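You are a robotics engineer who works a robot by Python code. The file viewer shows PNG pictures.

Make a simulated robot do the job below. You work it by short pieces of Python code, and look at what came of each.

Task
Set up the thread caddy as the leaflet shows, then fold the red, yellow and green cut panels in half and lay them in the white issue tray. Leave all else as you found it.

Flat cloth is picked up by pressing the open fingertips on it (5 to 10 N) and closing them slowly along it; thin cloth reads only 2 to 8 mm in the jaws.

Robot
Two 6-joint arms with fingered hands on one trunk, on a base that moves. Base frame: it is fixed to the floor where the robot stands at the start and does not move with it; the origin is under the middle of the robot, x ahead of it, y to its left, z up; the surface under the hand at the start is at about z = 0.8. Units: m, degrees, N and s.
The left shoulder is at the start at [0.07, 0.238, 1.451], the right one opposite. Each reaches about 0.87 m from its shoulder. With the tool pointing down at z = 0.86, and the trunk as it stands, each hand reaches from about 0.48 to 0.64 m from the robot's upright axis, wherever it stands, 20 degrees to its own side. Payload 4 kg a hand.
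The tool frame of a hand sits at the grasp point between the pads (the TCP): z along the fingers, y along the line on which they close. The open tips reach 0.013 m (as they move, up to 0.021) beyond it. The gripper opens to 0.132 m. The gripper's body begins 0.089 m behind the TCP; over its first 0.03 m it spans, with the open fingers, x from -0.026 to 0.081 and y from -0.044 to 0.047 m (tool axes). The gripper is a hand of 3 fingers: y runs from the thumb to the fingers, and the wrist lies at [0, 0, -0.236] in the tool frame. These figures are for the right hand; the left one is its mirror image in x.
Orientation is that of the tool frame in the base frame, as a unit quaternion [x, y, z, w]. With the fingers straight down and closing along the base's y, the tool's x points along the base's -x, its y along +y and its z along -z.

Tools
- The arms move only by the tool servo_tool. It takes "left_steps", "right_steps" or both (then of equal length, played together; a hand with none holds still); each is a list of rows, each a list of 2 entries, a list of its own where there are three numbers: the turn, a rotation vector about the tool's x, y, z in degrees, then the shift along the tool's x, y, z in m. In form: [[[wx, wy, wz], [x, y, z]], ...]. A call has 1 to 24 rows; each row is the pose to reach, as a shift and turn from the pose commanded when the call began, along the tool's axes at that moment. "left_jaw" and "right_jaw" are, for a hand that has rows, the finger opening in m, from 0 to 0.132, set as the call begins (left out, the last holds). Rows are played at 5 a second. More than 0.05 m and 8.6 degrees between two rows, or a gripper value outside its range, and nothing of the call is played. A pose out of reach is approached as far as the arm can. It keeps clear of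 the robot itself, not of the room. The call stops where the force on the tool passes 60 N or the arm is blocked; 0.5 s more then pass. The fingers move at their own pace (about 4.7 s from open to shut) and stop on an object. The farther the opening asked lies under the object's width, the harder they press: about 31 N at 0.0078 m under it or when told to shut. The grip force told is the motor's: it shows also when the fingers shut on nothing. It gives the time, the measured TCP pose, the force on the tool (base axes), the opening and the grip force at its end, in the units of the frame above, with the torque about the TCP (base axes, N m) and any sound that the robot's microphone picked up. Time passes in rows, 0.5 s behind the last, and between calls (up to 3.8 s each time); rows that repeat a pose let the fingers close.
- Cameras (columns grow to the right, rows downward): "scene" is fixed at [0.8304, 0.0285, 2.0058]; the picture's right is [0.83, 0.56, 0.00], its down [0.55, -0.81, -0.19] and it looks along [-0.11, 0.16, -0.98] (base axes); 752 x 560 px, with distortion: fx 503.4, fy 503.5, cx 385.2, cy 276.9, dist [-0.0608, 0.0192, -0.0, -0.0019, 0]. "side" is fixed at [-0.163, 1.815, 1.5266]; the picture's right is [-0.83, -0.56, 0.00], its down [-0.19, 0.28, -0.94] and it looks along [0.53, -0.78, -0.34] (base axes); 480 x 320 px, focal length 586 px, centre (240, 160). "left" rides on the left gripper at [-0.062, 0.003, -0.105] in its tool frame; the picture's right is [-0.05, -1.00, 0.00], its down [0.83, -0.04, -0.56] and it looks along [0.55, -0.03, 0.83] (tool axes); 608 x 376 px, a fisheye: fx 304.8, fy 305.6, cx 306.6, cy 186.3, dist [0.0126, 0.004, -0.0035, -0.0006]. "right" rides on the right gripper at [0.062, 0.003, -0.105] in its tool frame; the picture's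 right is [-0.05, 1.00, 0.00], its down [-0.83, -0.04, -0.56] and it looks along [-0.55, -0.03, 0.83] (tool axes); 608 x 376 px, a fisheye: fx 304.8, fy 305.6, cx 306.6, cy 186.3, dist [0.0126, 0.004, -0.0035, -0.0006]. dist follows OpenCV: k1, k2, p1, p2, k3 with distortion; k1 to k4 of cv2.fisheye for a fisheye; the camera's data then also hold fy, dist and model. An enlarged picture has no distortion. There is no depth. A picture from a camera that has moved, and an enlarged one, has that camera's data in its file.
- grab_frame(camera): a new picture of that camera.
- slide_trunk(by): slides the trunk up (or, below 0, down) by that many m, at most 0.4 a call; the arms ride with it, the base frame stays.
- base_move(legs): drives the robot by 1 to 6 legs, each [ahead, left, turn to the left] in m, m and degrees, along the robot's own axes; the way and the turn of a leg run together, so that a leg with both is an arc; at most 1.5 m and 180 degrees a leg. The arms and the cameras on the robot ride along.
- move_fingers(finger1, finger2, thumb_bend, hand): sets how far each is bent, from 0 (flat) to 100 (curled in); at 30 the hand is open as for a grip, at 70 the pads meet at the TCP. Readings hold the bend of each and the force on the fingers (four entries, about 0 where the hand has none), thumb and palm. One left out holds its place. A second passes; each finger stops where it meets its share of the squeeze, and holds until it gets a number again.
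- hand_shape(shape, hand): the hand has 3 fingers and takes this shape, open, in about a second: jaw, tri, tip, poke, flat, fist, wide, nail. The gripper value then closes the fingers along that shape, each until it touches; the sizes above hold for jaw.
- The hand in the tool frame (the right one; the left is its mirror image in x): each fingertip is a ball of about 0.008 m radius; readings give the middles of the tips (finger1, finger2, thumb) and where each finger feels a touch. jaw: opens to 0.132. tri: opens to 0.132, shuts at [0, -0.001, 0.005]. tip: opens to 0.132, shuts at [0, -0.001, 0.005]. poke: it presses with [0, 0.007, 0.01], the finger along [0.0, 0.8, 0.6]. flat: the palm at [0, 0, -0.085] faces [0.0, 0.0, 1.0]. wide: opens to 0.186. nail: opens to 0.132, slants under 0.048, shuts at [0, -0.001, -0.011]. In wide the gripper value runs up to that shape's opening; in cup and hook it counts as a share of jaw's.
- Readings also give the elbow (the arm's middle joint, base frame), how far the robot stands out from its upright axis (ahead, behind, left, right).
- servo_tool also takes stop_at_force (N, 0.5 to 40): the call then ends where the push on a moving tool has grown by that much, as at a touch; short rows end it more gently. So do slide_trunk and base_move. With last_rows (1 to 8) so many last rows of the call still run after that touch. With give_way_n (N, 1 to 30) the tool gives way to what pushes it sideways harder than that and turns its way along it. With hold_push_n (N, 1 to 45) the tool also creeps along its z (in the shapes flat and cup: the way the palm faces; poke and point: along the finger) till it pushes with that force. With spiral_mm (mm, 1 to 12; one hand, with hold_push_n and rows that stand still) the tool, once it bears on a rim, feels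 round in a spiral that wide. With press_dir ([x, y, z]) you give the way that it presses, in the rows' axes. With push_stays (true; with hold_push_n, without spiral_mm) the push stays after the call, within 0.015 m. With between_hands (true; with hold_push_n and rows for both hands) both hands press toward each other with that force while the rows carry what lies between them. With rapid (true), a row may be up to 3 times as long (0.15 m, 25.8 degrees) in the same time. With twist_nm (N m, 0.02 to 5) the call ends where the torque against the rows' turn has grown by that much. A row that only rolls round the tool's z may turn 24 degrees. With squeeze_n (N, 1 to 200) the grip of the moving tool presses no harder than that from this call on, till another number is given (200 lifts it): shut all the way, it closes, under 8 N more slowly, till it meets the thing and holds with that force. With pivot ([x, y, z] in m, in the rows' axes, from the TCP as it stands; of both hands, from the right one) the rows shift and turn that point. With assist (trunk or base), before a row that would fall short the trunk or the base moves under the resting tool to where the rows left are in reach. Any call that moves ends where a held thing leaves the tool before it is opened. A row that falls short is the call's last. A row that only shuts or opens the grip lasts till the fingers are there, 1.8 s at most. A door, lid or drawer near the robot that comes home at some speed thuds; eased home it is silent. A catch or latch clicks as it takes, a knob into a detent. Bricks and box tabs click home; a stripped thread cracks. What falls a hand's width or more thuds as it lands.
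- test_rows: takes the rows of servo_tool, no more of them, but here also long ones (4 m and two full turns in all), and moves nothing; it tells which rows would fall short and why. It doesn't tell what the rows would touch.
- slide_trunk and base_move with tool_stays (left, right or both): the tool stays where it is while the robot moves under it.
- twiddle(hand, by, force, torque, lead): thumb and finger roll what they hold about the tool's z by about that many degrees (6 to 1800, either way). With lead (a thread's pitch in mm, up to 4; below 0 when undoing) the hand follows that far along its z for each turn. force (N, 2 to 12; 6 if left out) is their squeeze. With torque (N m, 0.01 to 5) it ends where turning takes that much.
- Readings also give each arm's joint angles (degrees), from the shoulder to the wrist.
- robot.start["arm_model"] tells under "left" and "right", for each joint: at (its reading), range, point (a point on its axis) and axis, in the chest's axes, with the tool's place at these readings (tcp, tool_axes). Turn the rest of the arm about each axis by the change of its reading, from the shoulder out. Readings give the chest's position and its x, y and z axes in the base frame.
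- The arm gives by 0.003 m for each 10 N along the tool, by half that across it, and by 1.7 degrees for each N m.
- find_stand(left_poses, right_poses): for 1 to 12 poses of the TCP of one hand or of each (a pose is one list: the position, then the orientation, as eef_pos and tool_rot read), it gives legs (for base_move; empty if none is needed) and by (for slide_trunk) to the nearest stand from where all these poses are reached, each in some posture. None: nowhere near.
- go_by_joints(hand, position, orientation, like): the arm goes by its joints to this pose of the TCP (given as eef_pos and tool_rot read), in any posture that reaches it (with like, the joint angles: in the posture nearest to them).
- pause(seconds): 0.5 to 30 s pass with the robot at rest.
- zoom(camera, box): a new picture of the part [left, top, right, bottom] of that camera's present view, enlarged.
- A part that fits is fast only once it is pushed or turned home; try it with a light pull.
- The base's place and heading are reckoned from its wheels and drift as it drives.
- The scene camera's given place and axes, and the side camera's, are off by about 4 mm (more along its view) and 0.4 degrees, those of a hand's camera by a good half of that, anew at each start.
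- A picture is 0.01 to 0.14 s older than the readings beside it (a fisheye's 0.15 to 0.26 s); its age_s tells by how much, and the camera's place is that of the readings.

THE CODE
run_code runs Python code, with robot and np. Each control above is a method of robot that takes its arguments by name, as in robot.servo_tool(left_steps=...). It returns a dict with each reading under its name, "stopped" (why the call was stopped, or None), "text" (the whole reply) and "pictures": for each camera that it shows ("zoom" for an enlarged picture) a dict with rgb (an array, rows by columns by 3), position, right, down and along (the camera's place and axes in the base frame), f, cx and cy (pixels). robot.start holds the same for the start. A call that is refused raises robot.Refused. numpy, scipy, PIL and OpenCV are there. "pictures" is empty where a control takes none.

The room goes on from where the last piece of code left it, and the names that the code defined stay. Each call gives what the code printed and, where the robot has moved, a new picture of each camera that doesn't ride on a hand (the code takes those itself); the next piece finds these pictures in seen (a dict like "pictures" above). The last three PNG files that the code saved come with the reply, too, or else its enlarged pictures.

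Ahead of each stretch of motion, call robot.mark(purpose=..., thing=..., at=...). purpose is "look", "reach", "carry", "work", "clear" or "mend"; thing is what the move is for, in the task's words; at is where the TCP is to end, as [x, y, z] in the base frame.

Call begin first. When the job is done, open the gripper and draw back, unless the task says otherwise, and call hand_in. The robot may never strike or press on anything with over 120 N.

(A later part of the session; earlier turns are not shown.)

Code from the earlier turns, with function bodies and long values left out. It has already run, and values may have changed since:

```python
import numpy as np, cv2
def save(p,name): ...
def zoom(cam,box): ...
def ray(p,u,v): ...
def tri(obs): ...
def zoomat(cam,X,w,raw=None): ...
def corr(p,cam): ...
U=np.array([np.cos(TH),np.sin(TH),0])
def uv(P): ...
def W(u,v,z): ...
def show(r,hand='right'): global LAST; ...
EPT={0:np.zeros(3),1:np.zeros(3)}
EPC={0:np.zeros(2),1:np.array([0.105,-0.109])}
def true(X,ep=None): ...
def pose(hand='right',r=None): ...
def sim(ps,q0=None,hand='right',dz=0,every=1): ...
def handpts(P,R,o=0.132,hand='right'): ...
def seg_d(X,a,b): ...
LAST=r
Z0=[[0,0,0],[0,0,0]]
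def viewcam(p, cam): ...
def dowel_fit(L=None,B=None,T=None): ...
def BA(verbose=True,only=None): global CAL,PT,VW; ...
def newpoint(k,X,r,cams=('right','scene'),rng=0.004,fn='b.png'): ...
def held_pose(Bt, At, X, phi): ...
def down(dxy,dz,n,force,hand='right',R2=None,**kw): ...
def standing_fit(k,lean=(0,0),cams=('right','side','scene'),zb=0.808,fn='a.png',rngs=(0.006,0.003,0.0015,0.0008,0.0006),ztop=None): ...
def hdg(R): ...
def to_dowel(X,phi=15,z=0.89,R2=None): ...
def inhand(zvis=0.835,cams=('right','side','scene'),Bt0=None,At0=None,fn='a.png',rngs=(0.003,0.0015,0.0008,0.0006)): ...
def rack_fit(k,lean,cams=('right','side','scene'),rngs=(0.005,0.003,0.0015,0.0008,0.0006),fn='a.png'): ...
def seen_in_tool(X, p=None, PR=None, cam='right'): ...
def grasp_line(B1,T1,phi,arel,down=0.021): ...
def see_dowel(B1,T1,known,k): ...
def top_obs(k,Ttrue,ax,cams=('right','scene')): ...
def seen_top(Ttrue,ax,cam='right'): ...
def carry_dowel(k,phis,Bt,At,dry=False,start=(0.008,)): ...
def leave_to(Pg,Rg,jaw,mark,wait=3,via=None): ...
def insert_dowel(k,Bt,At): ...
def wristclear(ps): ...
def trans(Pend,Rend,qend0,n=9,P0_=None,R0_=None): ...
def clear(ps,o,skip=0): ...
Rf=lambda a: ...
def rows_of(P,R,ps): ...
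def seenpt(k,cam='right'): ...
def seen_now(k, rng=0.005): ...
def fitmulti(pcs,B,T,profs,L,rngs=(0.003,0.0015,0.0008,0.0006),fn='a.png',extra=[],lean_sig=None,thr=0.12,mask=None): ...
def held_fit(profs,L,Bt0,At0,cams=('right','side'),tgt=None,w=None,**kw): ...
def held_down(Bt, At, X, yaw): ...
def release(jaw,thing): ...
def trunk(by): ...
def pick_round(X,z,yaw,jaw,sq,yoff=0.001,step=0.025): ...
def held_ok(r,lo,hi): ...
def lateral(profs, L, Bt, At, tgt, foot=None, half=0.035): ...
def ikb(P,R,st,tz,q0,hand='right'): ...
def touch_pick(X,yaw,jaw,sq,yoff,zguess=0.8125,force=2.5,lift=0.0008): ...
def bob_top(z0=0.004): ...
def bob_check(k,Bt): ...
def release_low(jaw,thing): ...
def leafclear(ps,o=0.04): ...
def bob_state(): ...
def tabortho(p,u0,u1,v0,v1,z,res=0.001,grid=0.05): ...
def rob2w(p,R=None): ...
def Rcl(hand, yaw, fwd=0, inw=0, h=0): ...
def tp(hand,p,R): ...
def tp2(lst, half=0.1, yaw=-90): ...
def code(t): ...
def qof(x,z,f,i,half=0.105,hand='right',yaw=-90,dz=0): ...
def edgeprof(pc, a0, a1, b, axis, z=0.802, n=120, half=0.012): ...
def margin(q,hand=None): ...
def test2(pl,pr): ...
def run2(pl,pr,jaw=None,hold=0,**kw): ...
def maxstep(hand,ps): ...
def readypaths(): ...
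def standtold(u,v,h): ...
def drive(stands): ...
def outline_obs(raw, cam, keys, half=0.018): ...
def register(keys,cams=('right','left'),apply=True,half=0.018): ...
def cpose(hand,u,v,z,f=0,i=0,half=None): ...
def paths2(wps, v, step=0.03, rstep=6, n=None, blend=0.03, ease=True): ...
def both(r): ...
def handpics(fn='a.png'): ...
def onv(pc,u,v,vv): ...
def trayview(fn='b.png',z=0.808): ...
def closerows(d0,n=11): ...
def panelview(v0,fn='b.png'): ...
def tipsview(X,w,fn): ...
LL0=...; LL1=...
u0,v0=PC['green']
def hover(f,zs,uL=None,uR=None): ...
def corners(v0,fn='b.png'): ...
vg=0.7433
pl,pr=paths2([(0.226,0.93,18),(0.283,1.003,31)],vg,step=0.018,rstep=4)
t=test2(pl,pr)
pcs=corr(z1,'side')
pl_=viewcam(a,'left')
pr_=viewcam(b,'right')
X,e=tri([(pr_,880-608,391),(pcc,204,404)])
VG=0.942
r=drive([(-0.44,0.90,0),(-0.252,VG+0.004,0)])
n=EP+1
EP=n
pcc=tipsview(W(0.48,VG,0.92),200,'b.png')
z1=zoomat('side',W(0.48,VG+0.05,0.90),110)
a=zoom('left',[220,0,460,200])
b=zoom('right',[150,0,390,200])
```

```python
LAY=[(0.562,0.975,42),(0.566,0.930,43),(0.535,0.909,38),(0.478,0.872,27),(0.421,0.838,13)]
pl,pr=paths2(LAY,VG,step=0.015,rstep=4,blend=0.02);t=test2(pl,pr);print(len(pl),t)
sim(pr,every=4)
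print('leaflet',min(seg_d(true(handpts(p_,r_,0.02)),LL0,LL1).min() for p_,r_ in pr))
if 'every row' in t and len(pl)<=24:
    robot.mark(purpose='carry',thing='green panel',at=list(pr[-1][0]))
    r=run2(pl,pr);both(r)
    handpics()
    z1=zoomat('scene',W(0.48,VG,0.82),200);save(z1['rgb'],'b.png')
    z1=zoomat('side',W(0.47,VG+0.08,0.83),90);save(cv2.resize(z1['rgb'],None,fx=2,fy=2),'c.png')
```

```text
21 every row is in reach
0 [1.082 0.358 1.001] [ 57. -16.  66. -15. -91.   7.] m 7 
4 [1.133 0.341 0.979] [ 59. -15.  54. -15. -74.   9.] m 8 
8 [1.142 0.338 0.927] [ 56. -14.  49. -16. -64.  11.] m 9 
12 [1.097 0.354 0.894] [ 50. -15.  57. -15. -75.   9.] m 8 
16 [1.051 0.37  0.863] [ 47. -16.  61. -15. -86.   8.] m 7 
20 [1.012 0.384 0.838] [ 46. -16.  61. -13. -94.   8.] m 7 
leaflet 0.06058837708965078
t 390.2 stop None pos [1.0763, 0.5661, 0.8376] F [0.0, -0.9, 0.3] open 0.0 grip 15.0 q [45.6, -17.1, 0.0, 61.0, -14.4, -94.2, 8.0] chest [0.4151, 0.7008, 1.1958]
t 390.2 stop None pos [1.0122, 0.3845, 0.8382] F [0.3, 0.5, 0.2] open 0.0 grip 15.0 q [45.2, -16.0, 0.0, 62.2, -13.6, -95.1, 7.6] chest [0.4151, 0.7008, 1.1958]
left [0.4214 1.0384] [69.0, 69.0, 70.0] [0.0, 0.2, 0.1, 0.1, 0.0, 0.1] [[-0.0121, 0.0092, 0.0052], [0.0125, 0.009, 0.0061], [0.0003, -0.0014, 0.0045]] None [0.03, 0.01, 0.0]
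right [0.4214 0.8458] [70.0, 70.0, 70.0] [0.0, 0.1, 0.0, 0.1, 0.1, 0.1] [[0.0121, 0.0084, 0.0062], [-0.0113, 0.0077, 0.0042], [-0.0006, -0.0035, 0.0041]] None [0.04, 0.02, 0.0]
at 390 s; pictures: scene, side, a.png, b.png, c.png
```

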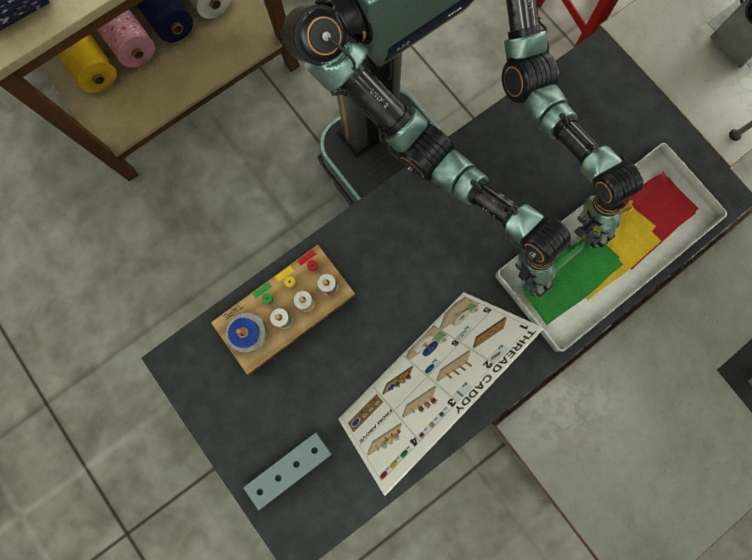

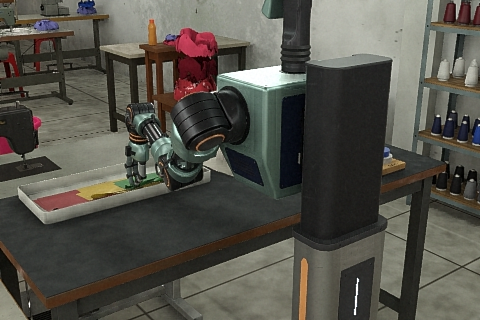

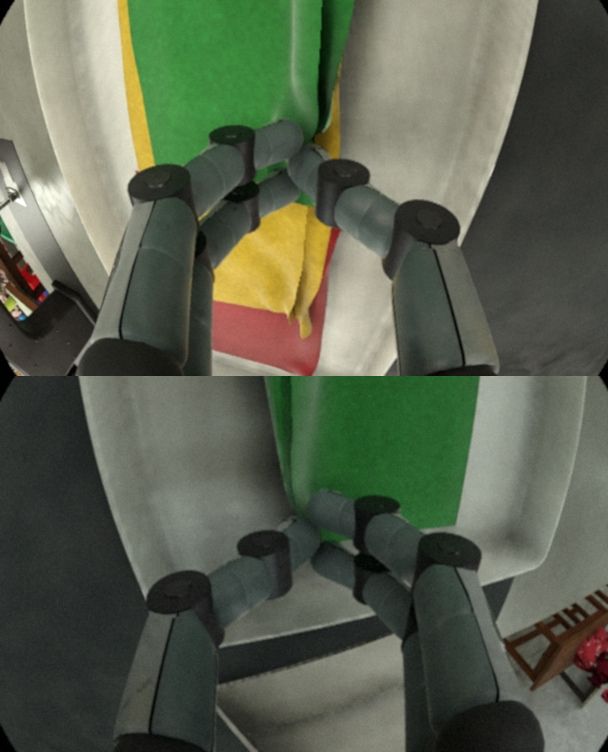

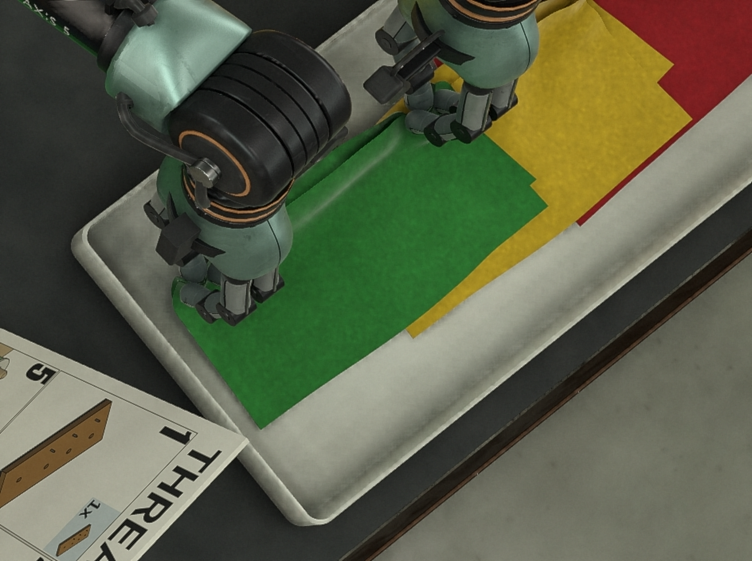

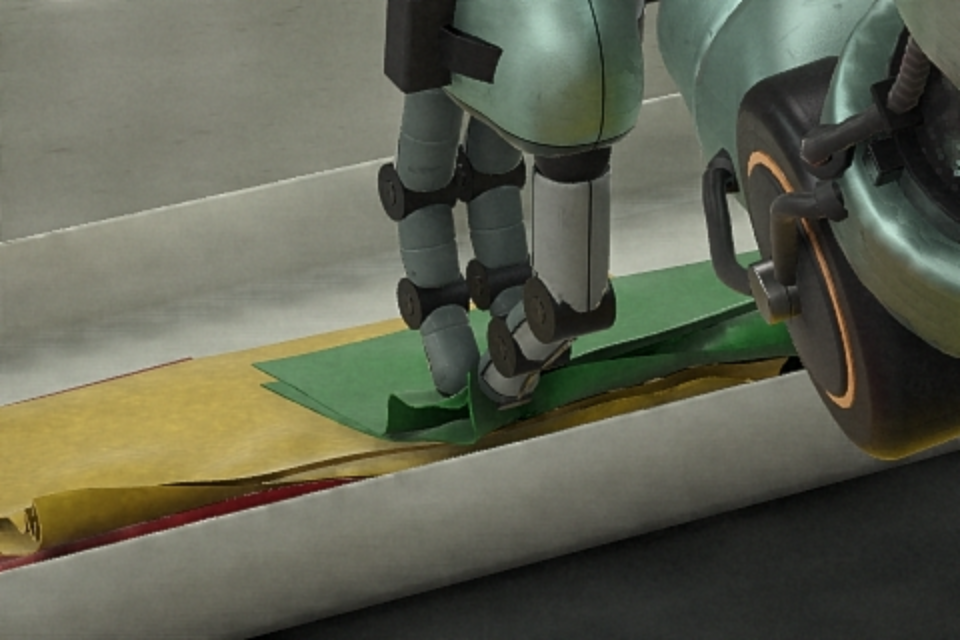

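```python
robot.mark(purpose='clear',thing='green panel',at=list(cpose('right',0.43,VG,0.93)[0]))
r=robot.servo_tool(left_steps=[Z0],right_steps=[Z0],left_jaw=0.024,right_jaw=0.024);show(r,'left');show(r);both(r)
a=zoom('left',[160,40,460,240]);b=zoom('right',[160,40,460,240]);save(np.vstack([a['rgb'],b['rgb']]),'a.png')
z1=zoomat('scene',W(0.48,VG,0.82),200);save(z1['rgb'],'b.png')
z1=zoomat('side',W(0.46,VG+0.13,0.83),80);save(cv2.resize(z1['rgb'],None,fx=2,fy=2),'c.png')
```

```text
t 391.1 stop None pos [1.0766, 0.5664, 0.8374] F [-0.1, -0.1, -0.1] open 0.0243 grip 0.2 q [45.7, -17.1, 0.0, 60.9, -14.4, -94.2, 8.0] chest [0.4152, 0.7008, 1.1958]
   > left_mean force: [-0.09, -0.4, 0.14]
   > right_mean force: [0.19, 0.27, 0.17]
t 391.1 stop None pos [1.012, 0.3842, 0.8377] F [0.2, -0.1, 0.2] open 0.0236 grip 0.0 q [45.2, -15.9, 0.0, 62.2, -13.6, -95.1, 7.6] chest [0.4152, 0.7008, 1.1958]
   > left_mean force: [-0.09, -0.4, 0.14]
   > right_mean force: [0.19, 0.27, 0.17]
left [0.4215 1.0388] [63.0, 63.0, 63.0] [0.0, 0.1, 0.0, 0.0, 0.0, 0.0] [[-0.0126, 0.0199, 0.0053], [0.0123, 0.0207, 0.0044], [-0.0002, -0.022, 0.0041]] None [0.02, -0.02, -0.01]
right [0.4213 0.8455] [63.0, 62.0, 63.0] [0.0, 0.1, 0.0, 0.1, 0.0, 0.1] [[0.0125, 0.0206, 0.0053], [-0.012, 0.0197, 0.0046], [0.0004, -0.0223, 0.004]] None [0.03, 0.04, 0.0]
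at 391 s; pictures: scene, side, a.png, b.png, c.png
```

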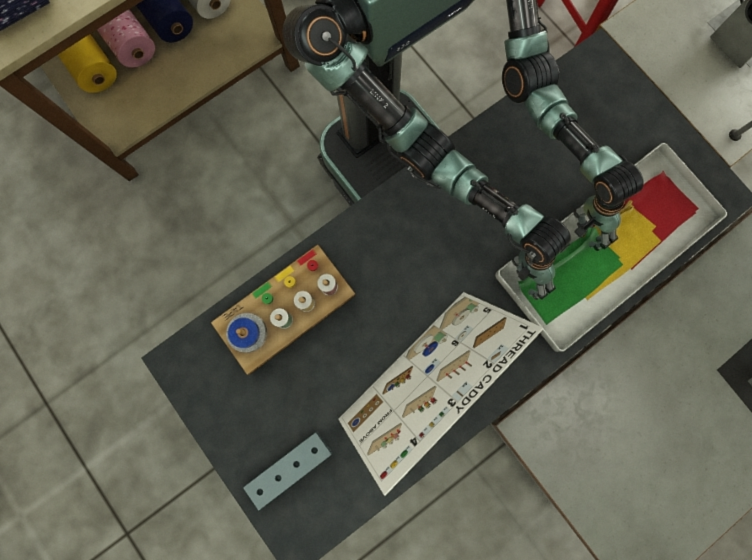

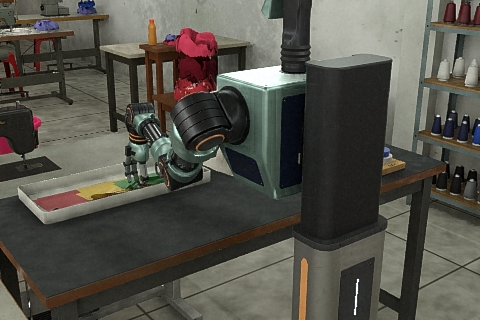

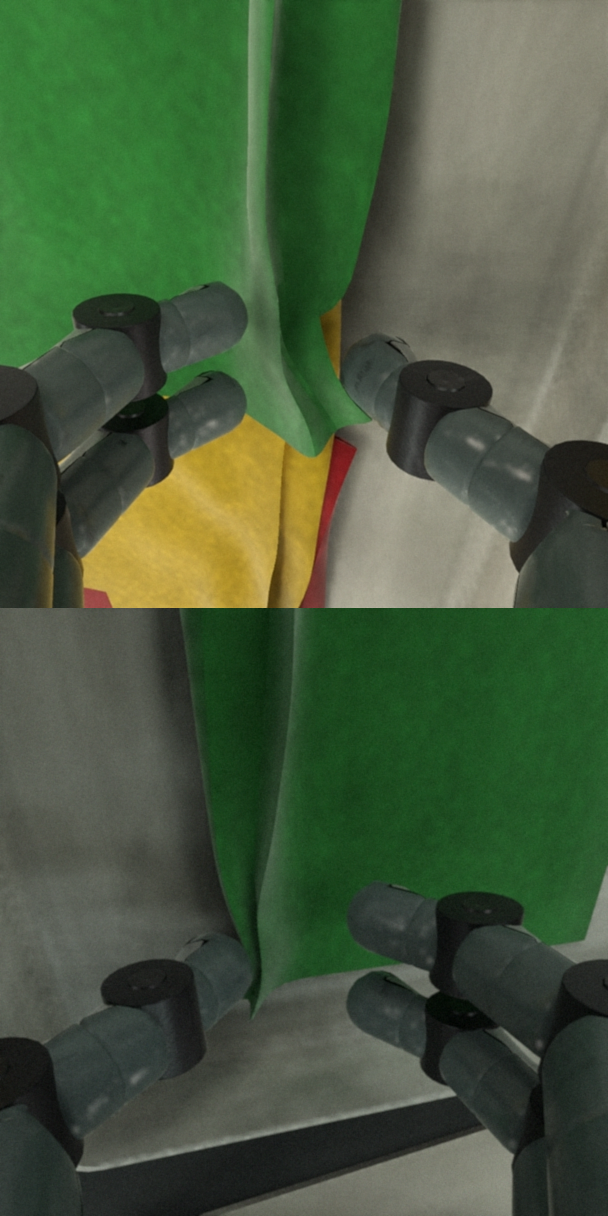

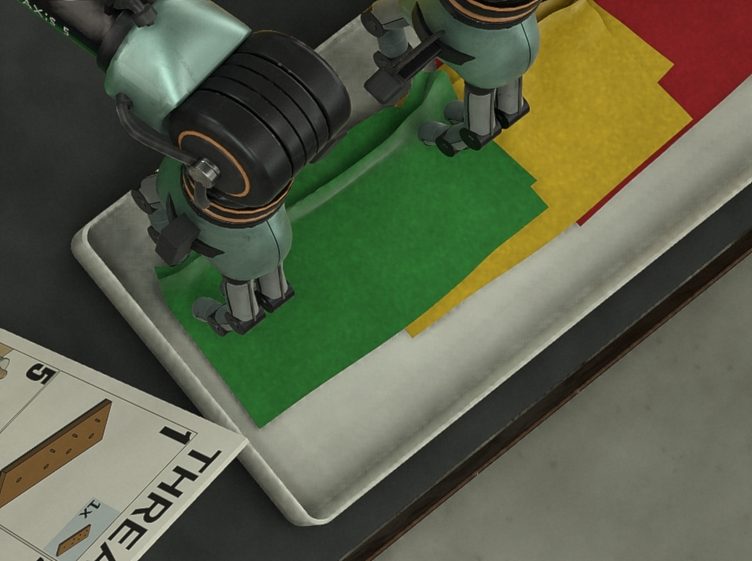

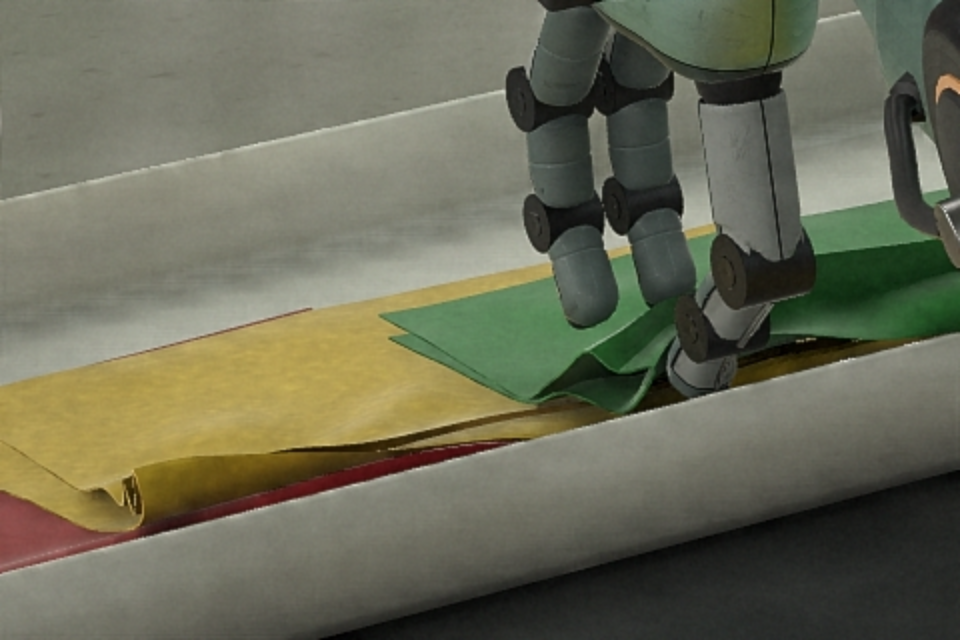

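```python
pl,pr=paths2([(0.415,0.862,11),(0.44,0.93,20)],VG,n=7);t=test2(pl,pr);print(t)
if 'every row' in t:
    r=run2(pl,pr,jaw=0.07);both(r)
    trayview()
    handpics()
    z1=zoomat('side',W(0.47,1.10,0.83),190);save(cv2.resize(z1['rgb'],None,fx=2,fy=2),'c.png')
```

```text
every row is in reach
t 393.0 stop None pos [1.0937, 0.5598, 0.9299] F [-0.6, 0.0, -0.1] open 0.0695 grip 0.0 q [50.0, -18.6, 0.0, 68.9, -16.2, -99.8, 6.4] chest [0.4153, 0.7007, 1.1958]
t 393.0 stop None pos [1.03, 0.378, 0.9301] F [-0.1, -0.3, 0.0] open 0.0695 grip 0.0 q [49.6, -17.2, 0.0, 70.2, -15.0, -100.5, 6.1] chest [0.4153, 0.7007, 1.1958]
left [0.4399 1.0383] [49.0, 49.0, 49.0] [0.1, 0.0, 0.1, 0.1, 0.0, 0.0] [[-0.0123, 0.0418, 0.0056], [0.0121, 0.0432, 0.0047], [0.0006, -0.0441, 0.0042]] None [0.01, -0.09, 0.0]
right [0.4403 0.8456] [49.0, 49.0, 49.0] [0.1, 0.1, 0.1, 0.0, 0.1, 0.0] [[0.012, 0.0423, 0.0062], [-0.012, 0.042, 0.005], [0.0, -0.0444, 0.0036]] None [0.05, -0.01, 0.01]
at 393 s; pictures: scene, side, b.png, a.png, c.png
```

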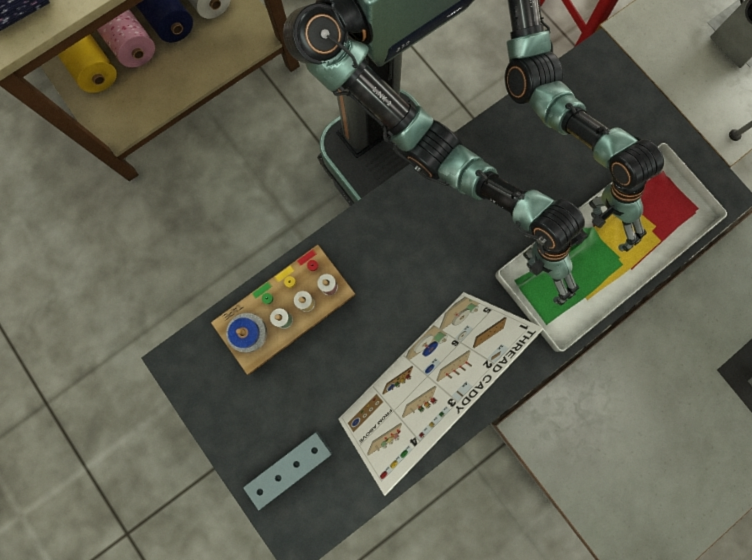

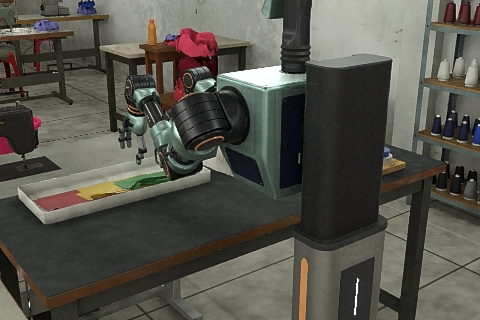

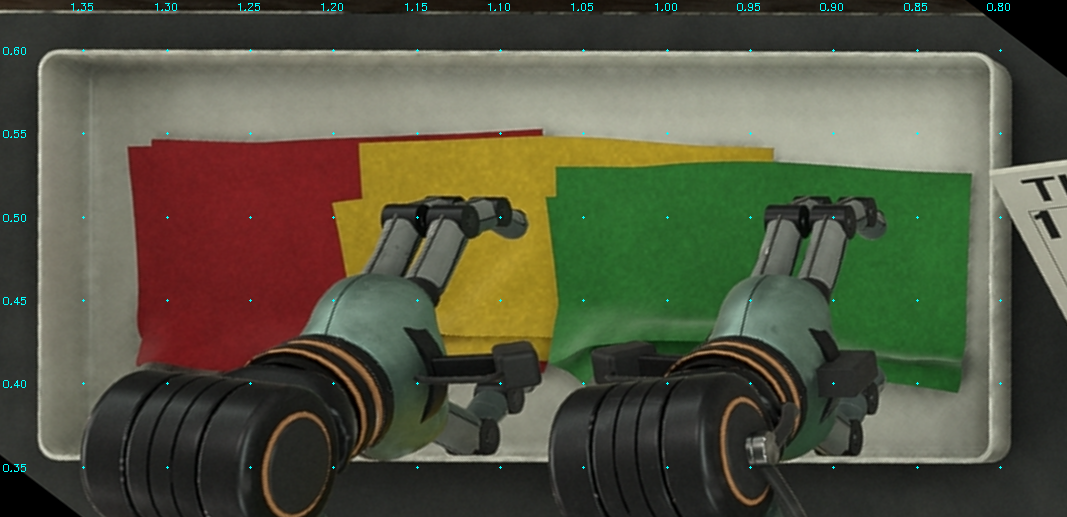

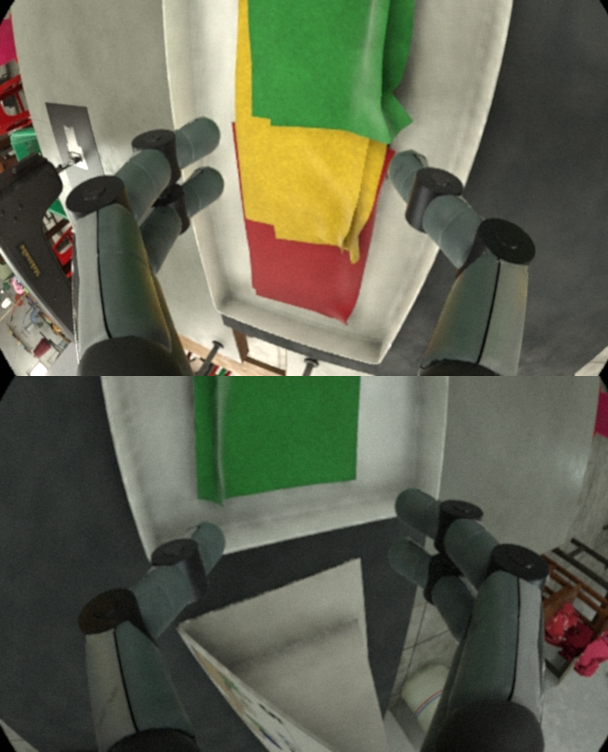

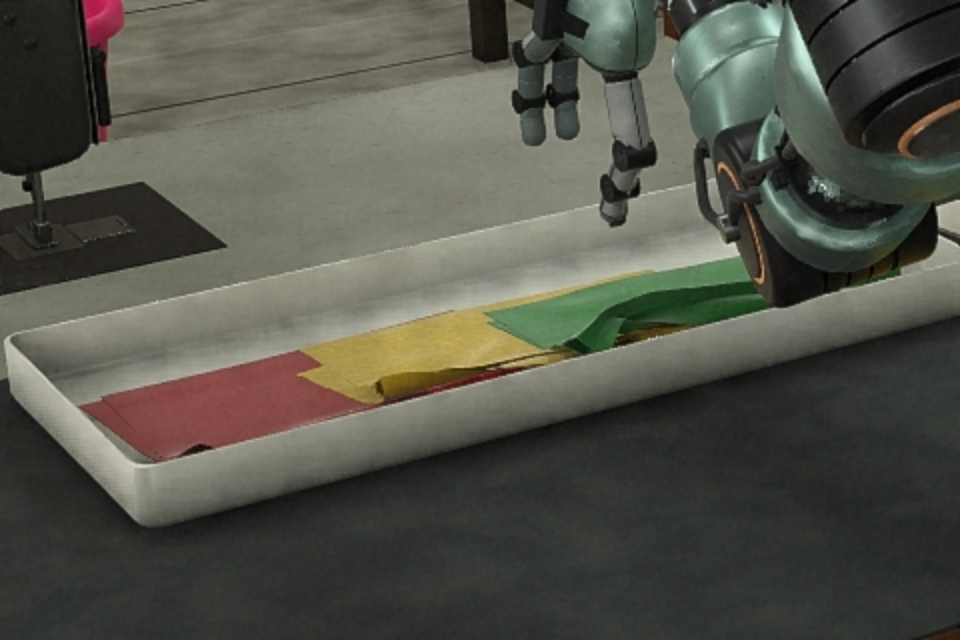

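```python
def onu(pc,u,v,uu):
    d=ray(pc,u,v);o=pc['position'];t=(uu-uv(o)[0])/(d@U);X=o+t*d;return np.round(np.r_[uv(X),X[2]],4)
pcs=corr(z1,'side')
print('green ridge',onu(pcs,680/2,288/2,0.432),onu(pcs,620/2,318/2,0.41),'yellow lip',onu(pcs,380/2,379/2,0.425))
z2=zoomat('side',W(0.43,1.0,0.825),70);save(cv2.resize(z2['rgb'],None,fx=2,fy=2),'c.png')
a=zoom('left',[200,0,460,330]);save(cv2.resize(a['rgb'],None,fx=1.5,fy=1.5),'a.png')
b=zoom('right',[130,0,430,200]);save(cv2.resize(b['rgb'],None,fx=1.2,fy=1.2),'b.png')
```

```text
green ridge [0.432  0.9764 0.8352] [0.41   1.0311 0.8347] yellow lip [0.425  1.1844 0.8272]
at 393 s; pictures: c.png, a.png, b.png
```

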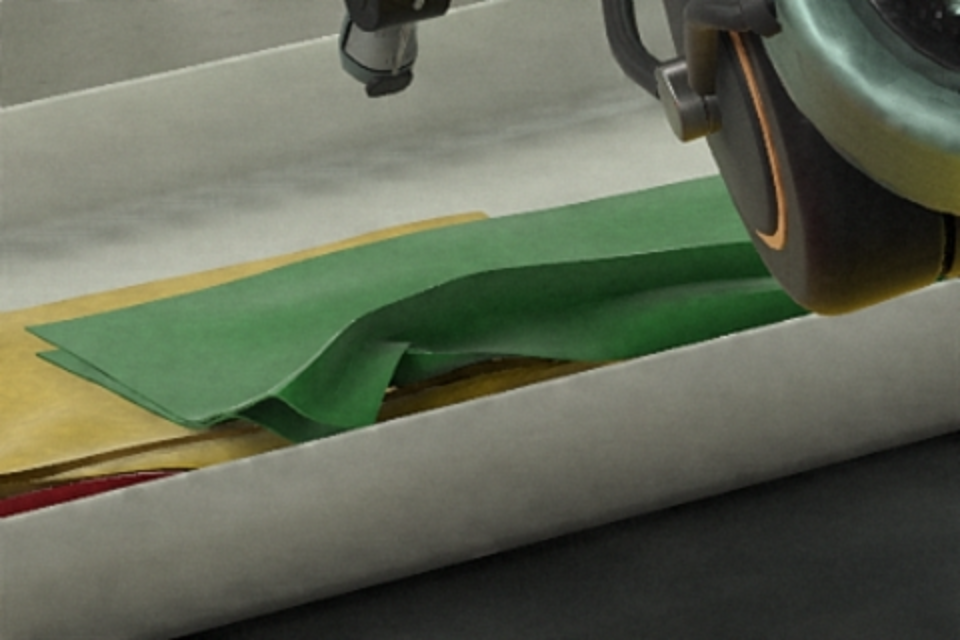

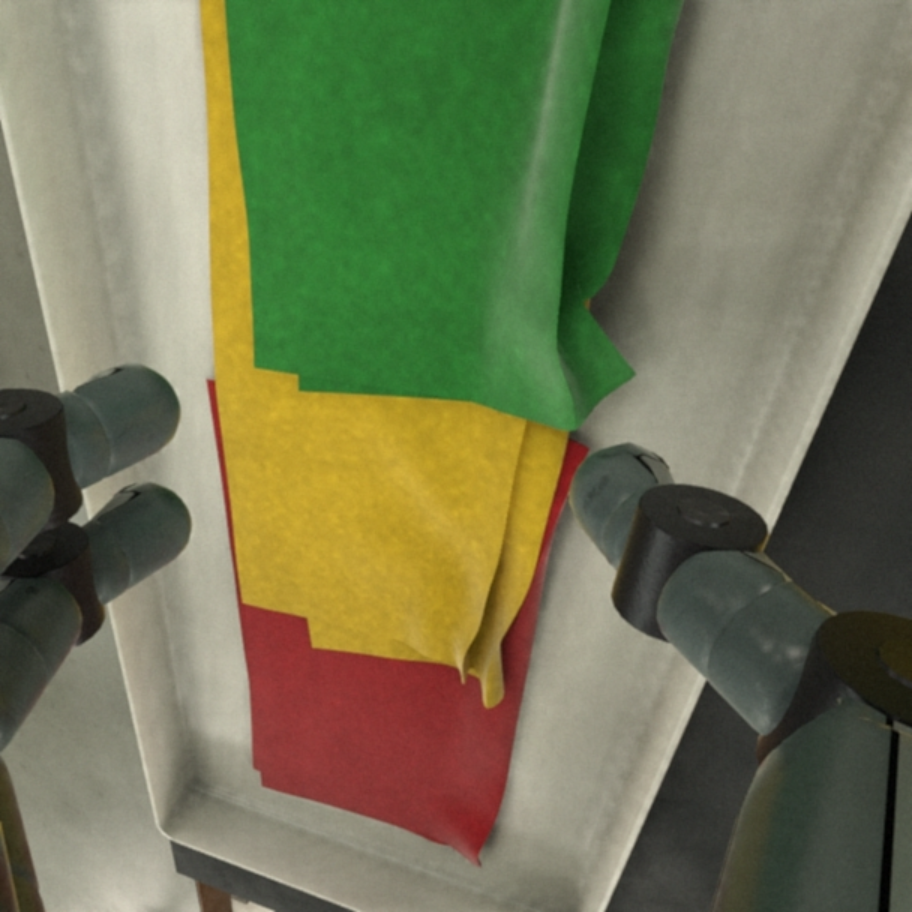

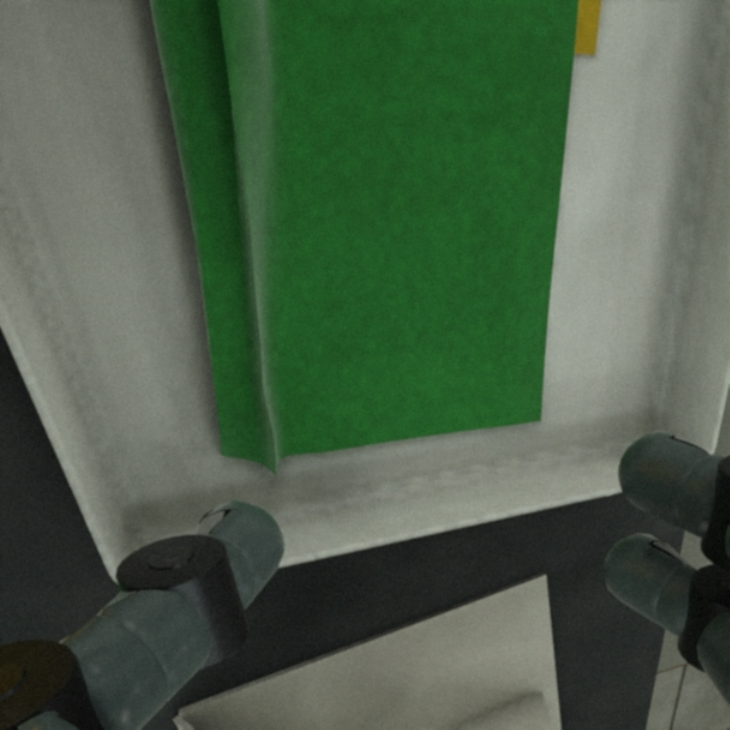

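```python
import inspect
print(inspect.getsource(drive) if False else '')
print(pose('left')); print(pose('right'))
print(uv(pose('left')[0]) , uv(pose('right')[0]))
trayview()
```

```text
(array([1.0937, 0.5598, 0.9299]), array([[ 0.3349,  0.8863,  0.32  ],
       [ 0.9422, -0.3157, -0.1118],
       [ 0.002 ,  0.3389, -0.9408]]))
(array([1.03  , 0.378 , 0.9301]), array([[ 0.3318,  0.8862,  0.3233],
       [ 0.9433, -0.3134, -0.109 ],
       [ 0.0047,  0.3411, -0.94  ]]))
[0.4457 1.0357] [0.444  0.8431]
at 393 s; pictures: b.png
```

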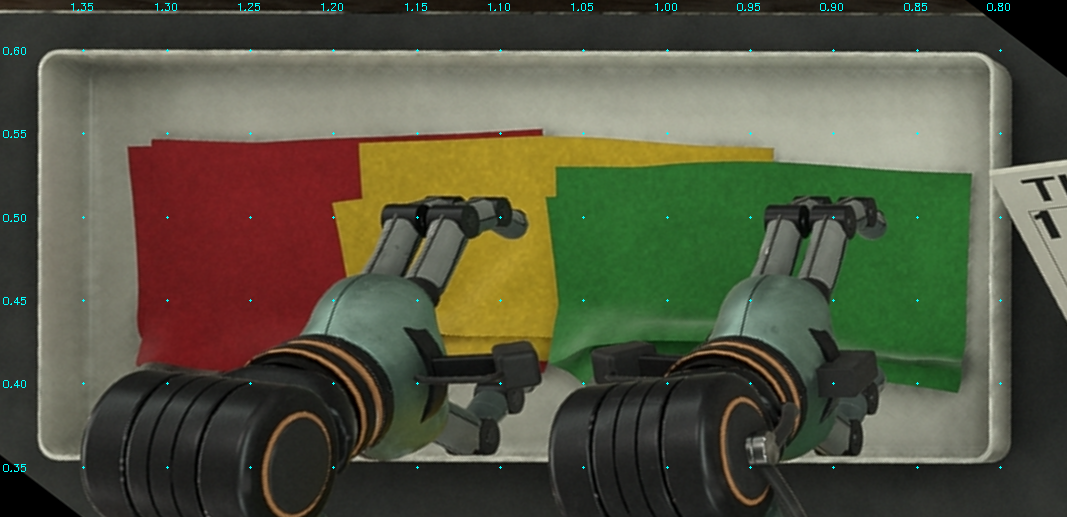

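```python
robot.mark(purpose='clear',thing='green panel',at=[float(x) for x in W(0.194,0.843,0.93)])
r=drive([(-0.50,0.946,0)])
print(r['text'] if isinstance(r,dict) else r)
trayview()
```

```text
[[-0.25   0.001 -0.243]] to [  0.1767   0.7857 -19.4429]
t 395.4 stop None pos [0.795, 0.4586, 0.9295] F [0.1, -0.1, 0.3] open 0.0695 grip 0.1 q [49.6, -17.2, 0.0, 70.2, -15.0, -100.4, 6.1] chest [0.1811, 0.7827, 1.1958]
[0.1743, 0.7841, -19.5]
clock: 395.4
left_eef_pos: [0.8593, 0.64, 0.9298]
left_tool_rot: [0.805, 0.568, 0.099, 0.14]
left_wrist_force: [-0.2, 0.1, 0.1]
left_wrist_torque: [-0.02, -0.01, -0.01]
left_opening: 0.0695
left_gripper_force: 0.0
left_shape: jaw
left_bend: [49.0, 49.0, 49.0]
left_finger forces: [0.1, 0.1, 0.0, 0.0, 0.1, 0.1]
left_fingertips: [[-0.0123, 0.0418, 0.0056], [0.0121, 0.0432, 0.0047], [0.0006, -0.0441, 0.0042]]
left_joint angles: [50.1, -18.5, 0.0, 68.7, -16.1, -99.8, 6.5]
left_elbow: [0.526, 0.806, 1.024]
right_eef_pos: [0.795, 0.4586, 0.9295]
right_tool_rot: [0.805, 0.568, 0.101, 0.139]
right_wrist_force: [0.1, -0.1, 0.3]
right_wrist_torque: [0.05, 0.03, 0.01]
right_opening: 0.0695
right_gripper_force: 0.1
right_shape: jaw
right_bend: [49.0, 49.0, 49.0]
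right_finger forces: [0.0, 0.0, 0.0, 0.0, 0.0, 0.1]
right_fingertips: [[0.012, 0.0423, 0.0062], [-0.012, 0.042, 0.005], [0.0, -0.0444, 0.0036]]
right_joint angles: [49.6, -17.2, 0.0, 70.2, -15.0, -100.4, 6.1]
right_elbow: [0.433, 0.543, 1.02]
trunk travel left (down, up): [-0.642, 0.298]
robot x, y, heading: [0.1743, 0.7841, -19.5]
stands out: [0.75, 0.26, 0.31, 0.31]
chest position: [0.1811, 0.7827, 1.1958]
chest axes: [[0.9435, -0.3314, -0.004], [0.3314, 0.9435, 0.0], [0.0038, -0.0014, 1.0]]
at 395 s; pictures: scene, side, b.png
```

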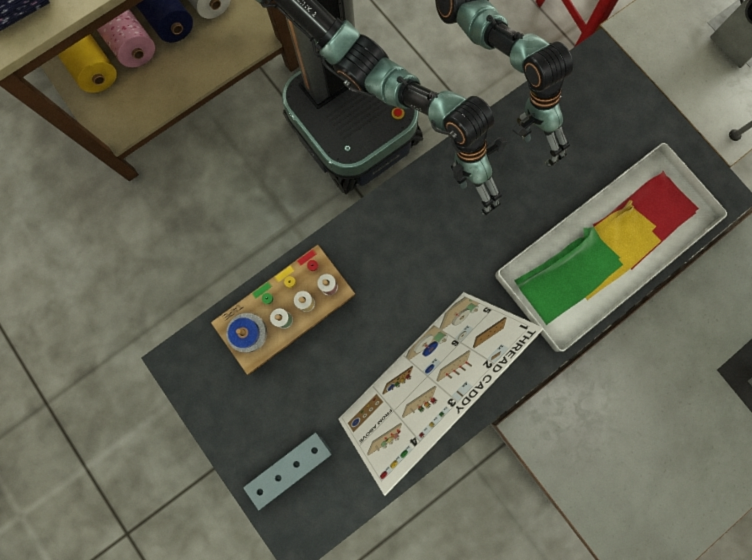

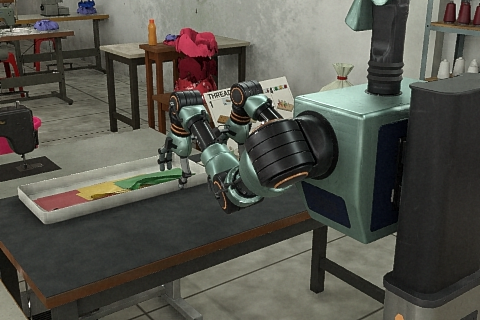

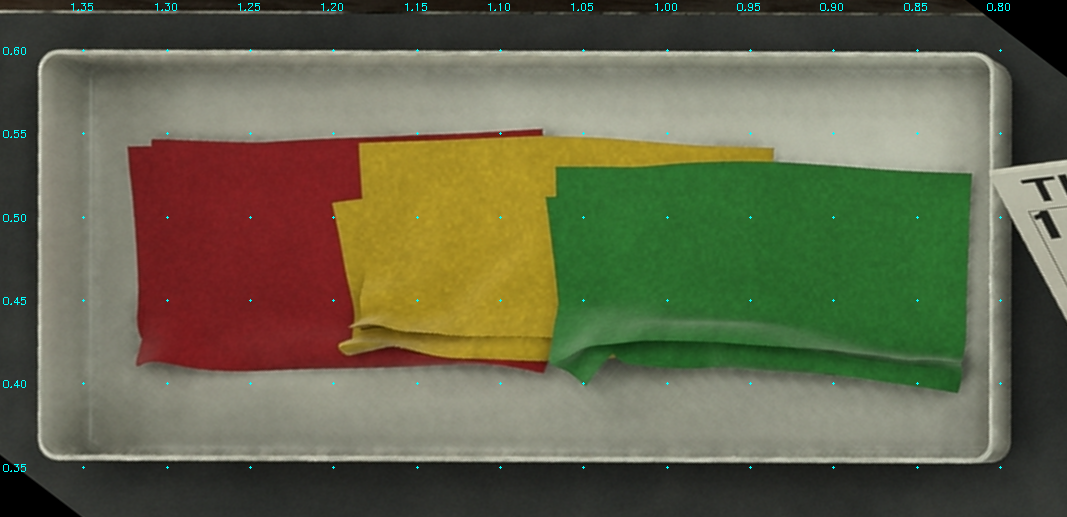

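```python
from PIL import Image
a=robot.zoom(camera='scene',box=[200,230,370,390])['pictures']['zoom']['rgb']
Image.fromarray(a).save('a.png')
b=robot.zoom(camera='scene',box=[330,280,560,500])['pictures']['zoom']['rgb']
Image.fromarray(b).rotate(145,expand=True).save('b.png')
c=robot.zoom(camera='side',box=[10,140,200,240])['pictures']['zoom']['rgb']
Image.fromarray(c).save('c.png')
```

```text
at 395 s; pictures: a.png, b.png, c.png
```

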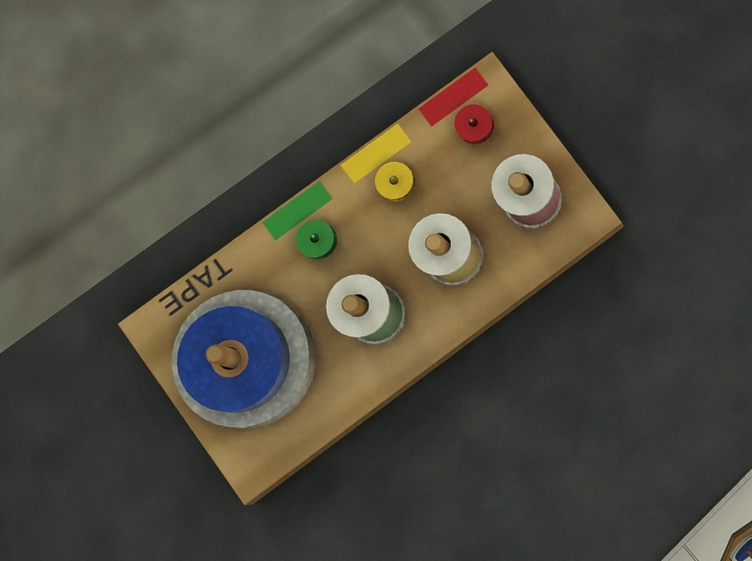

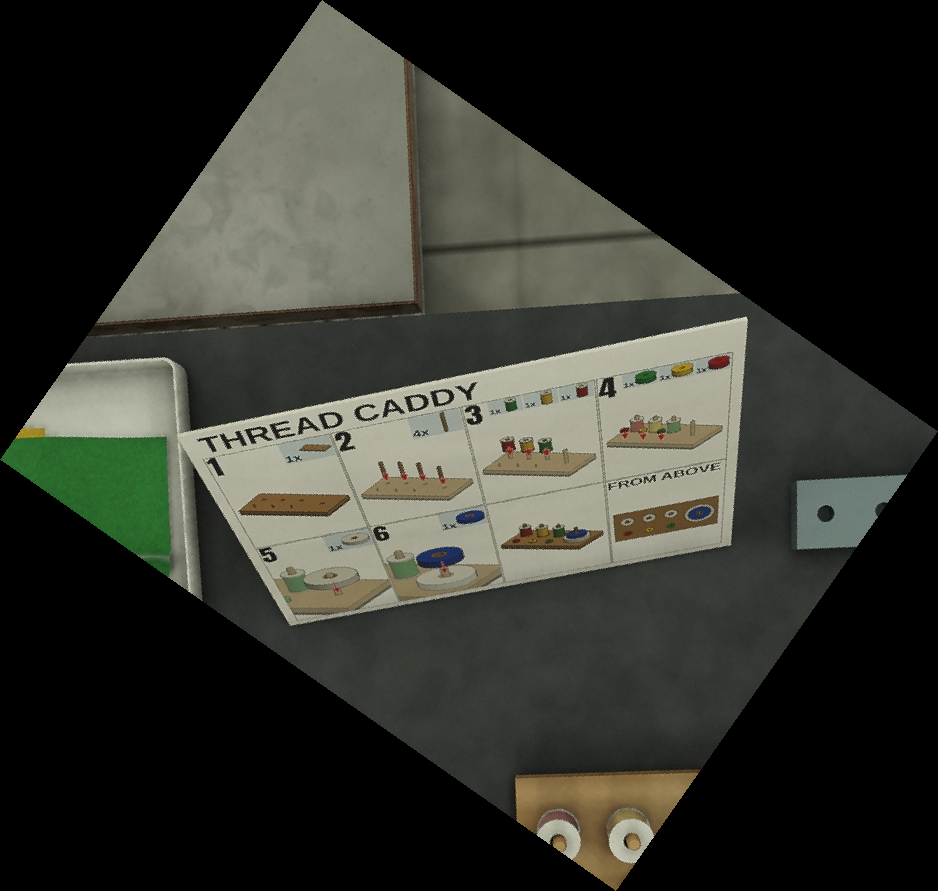

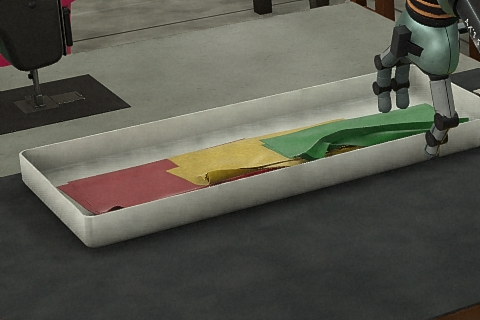

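Request:
hand_in()

```text
Handed in.
```

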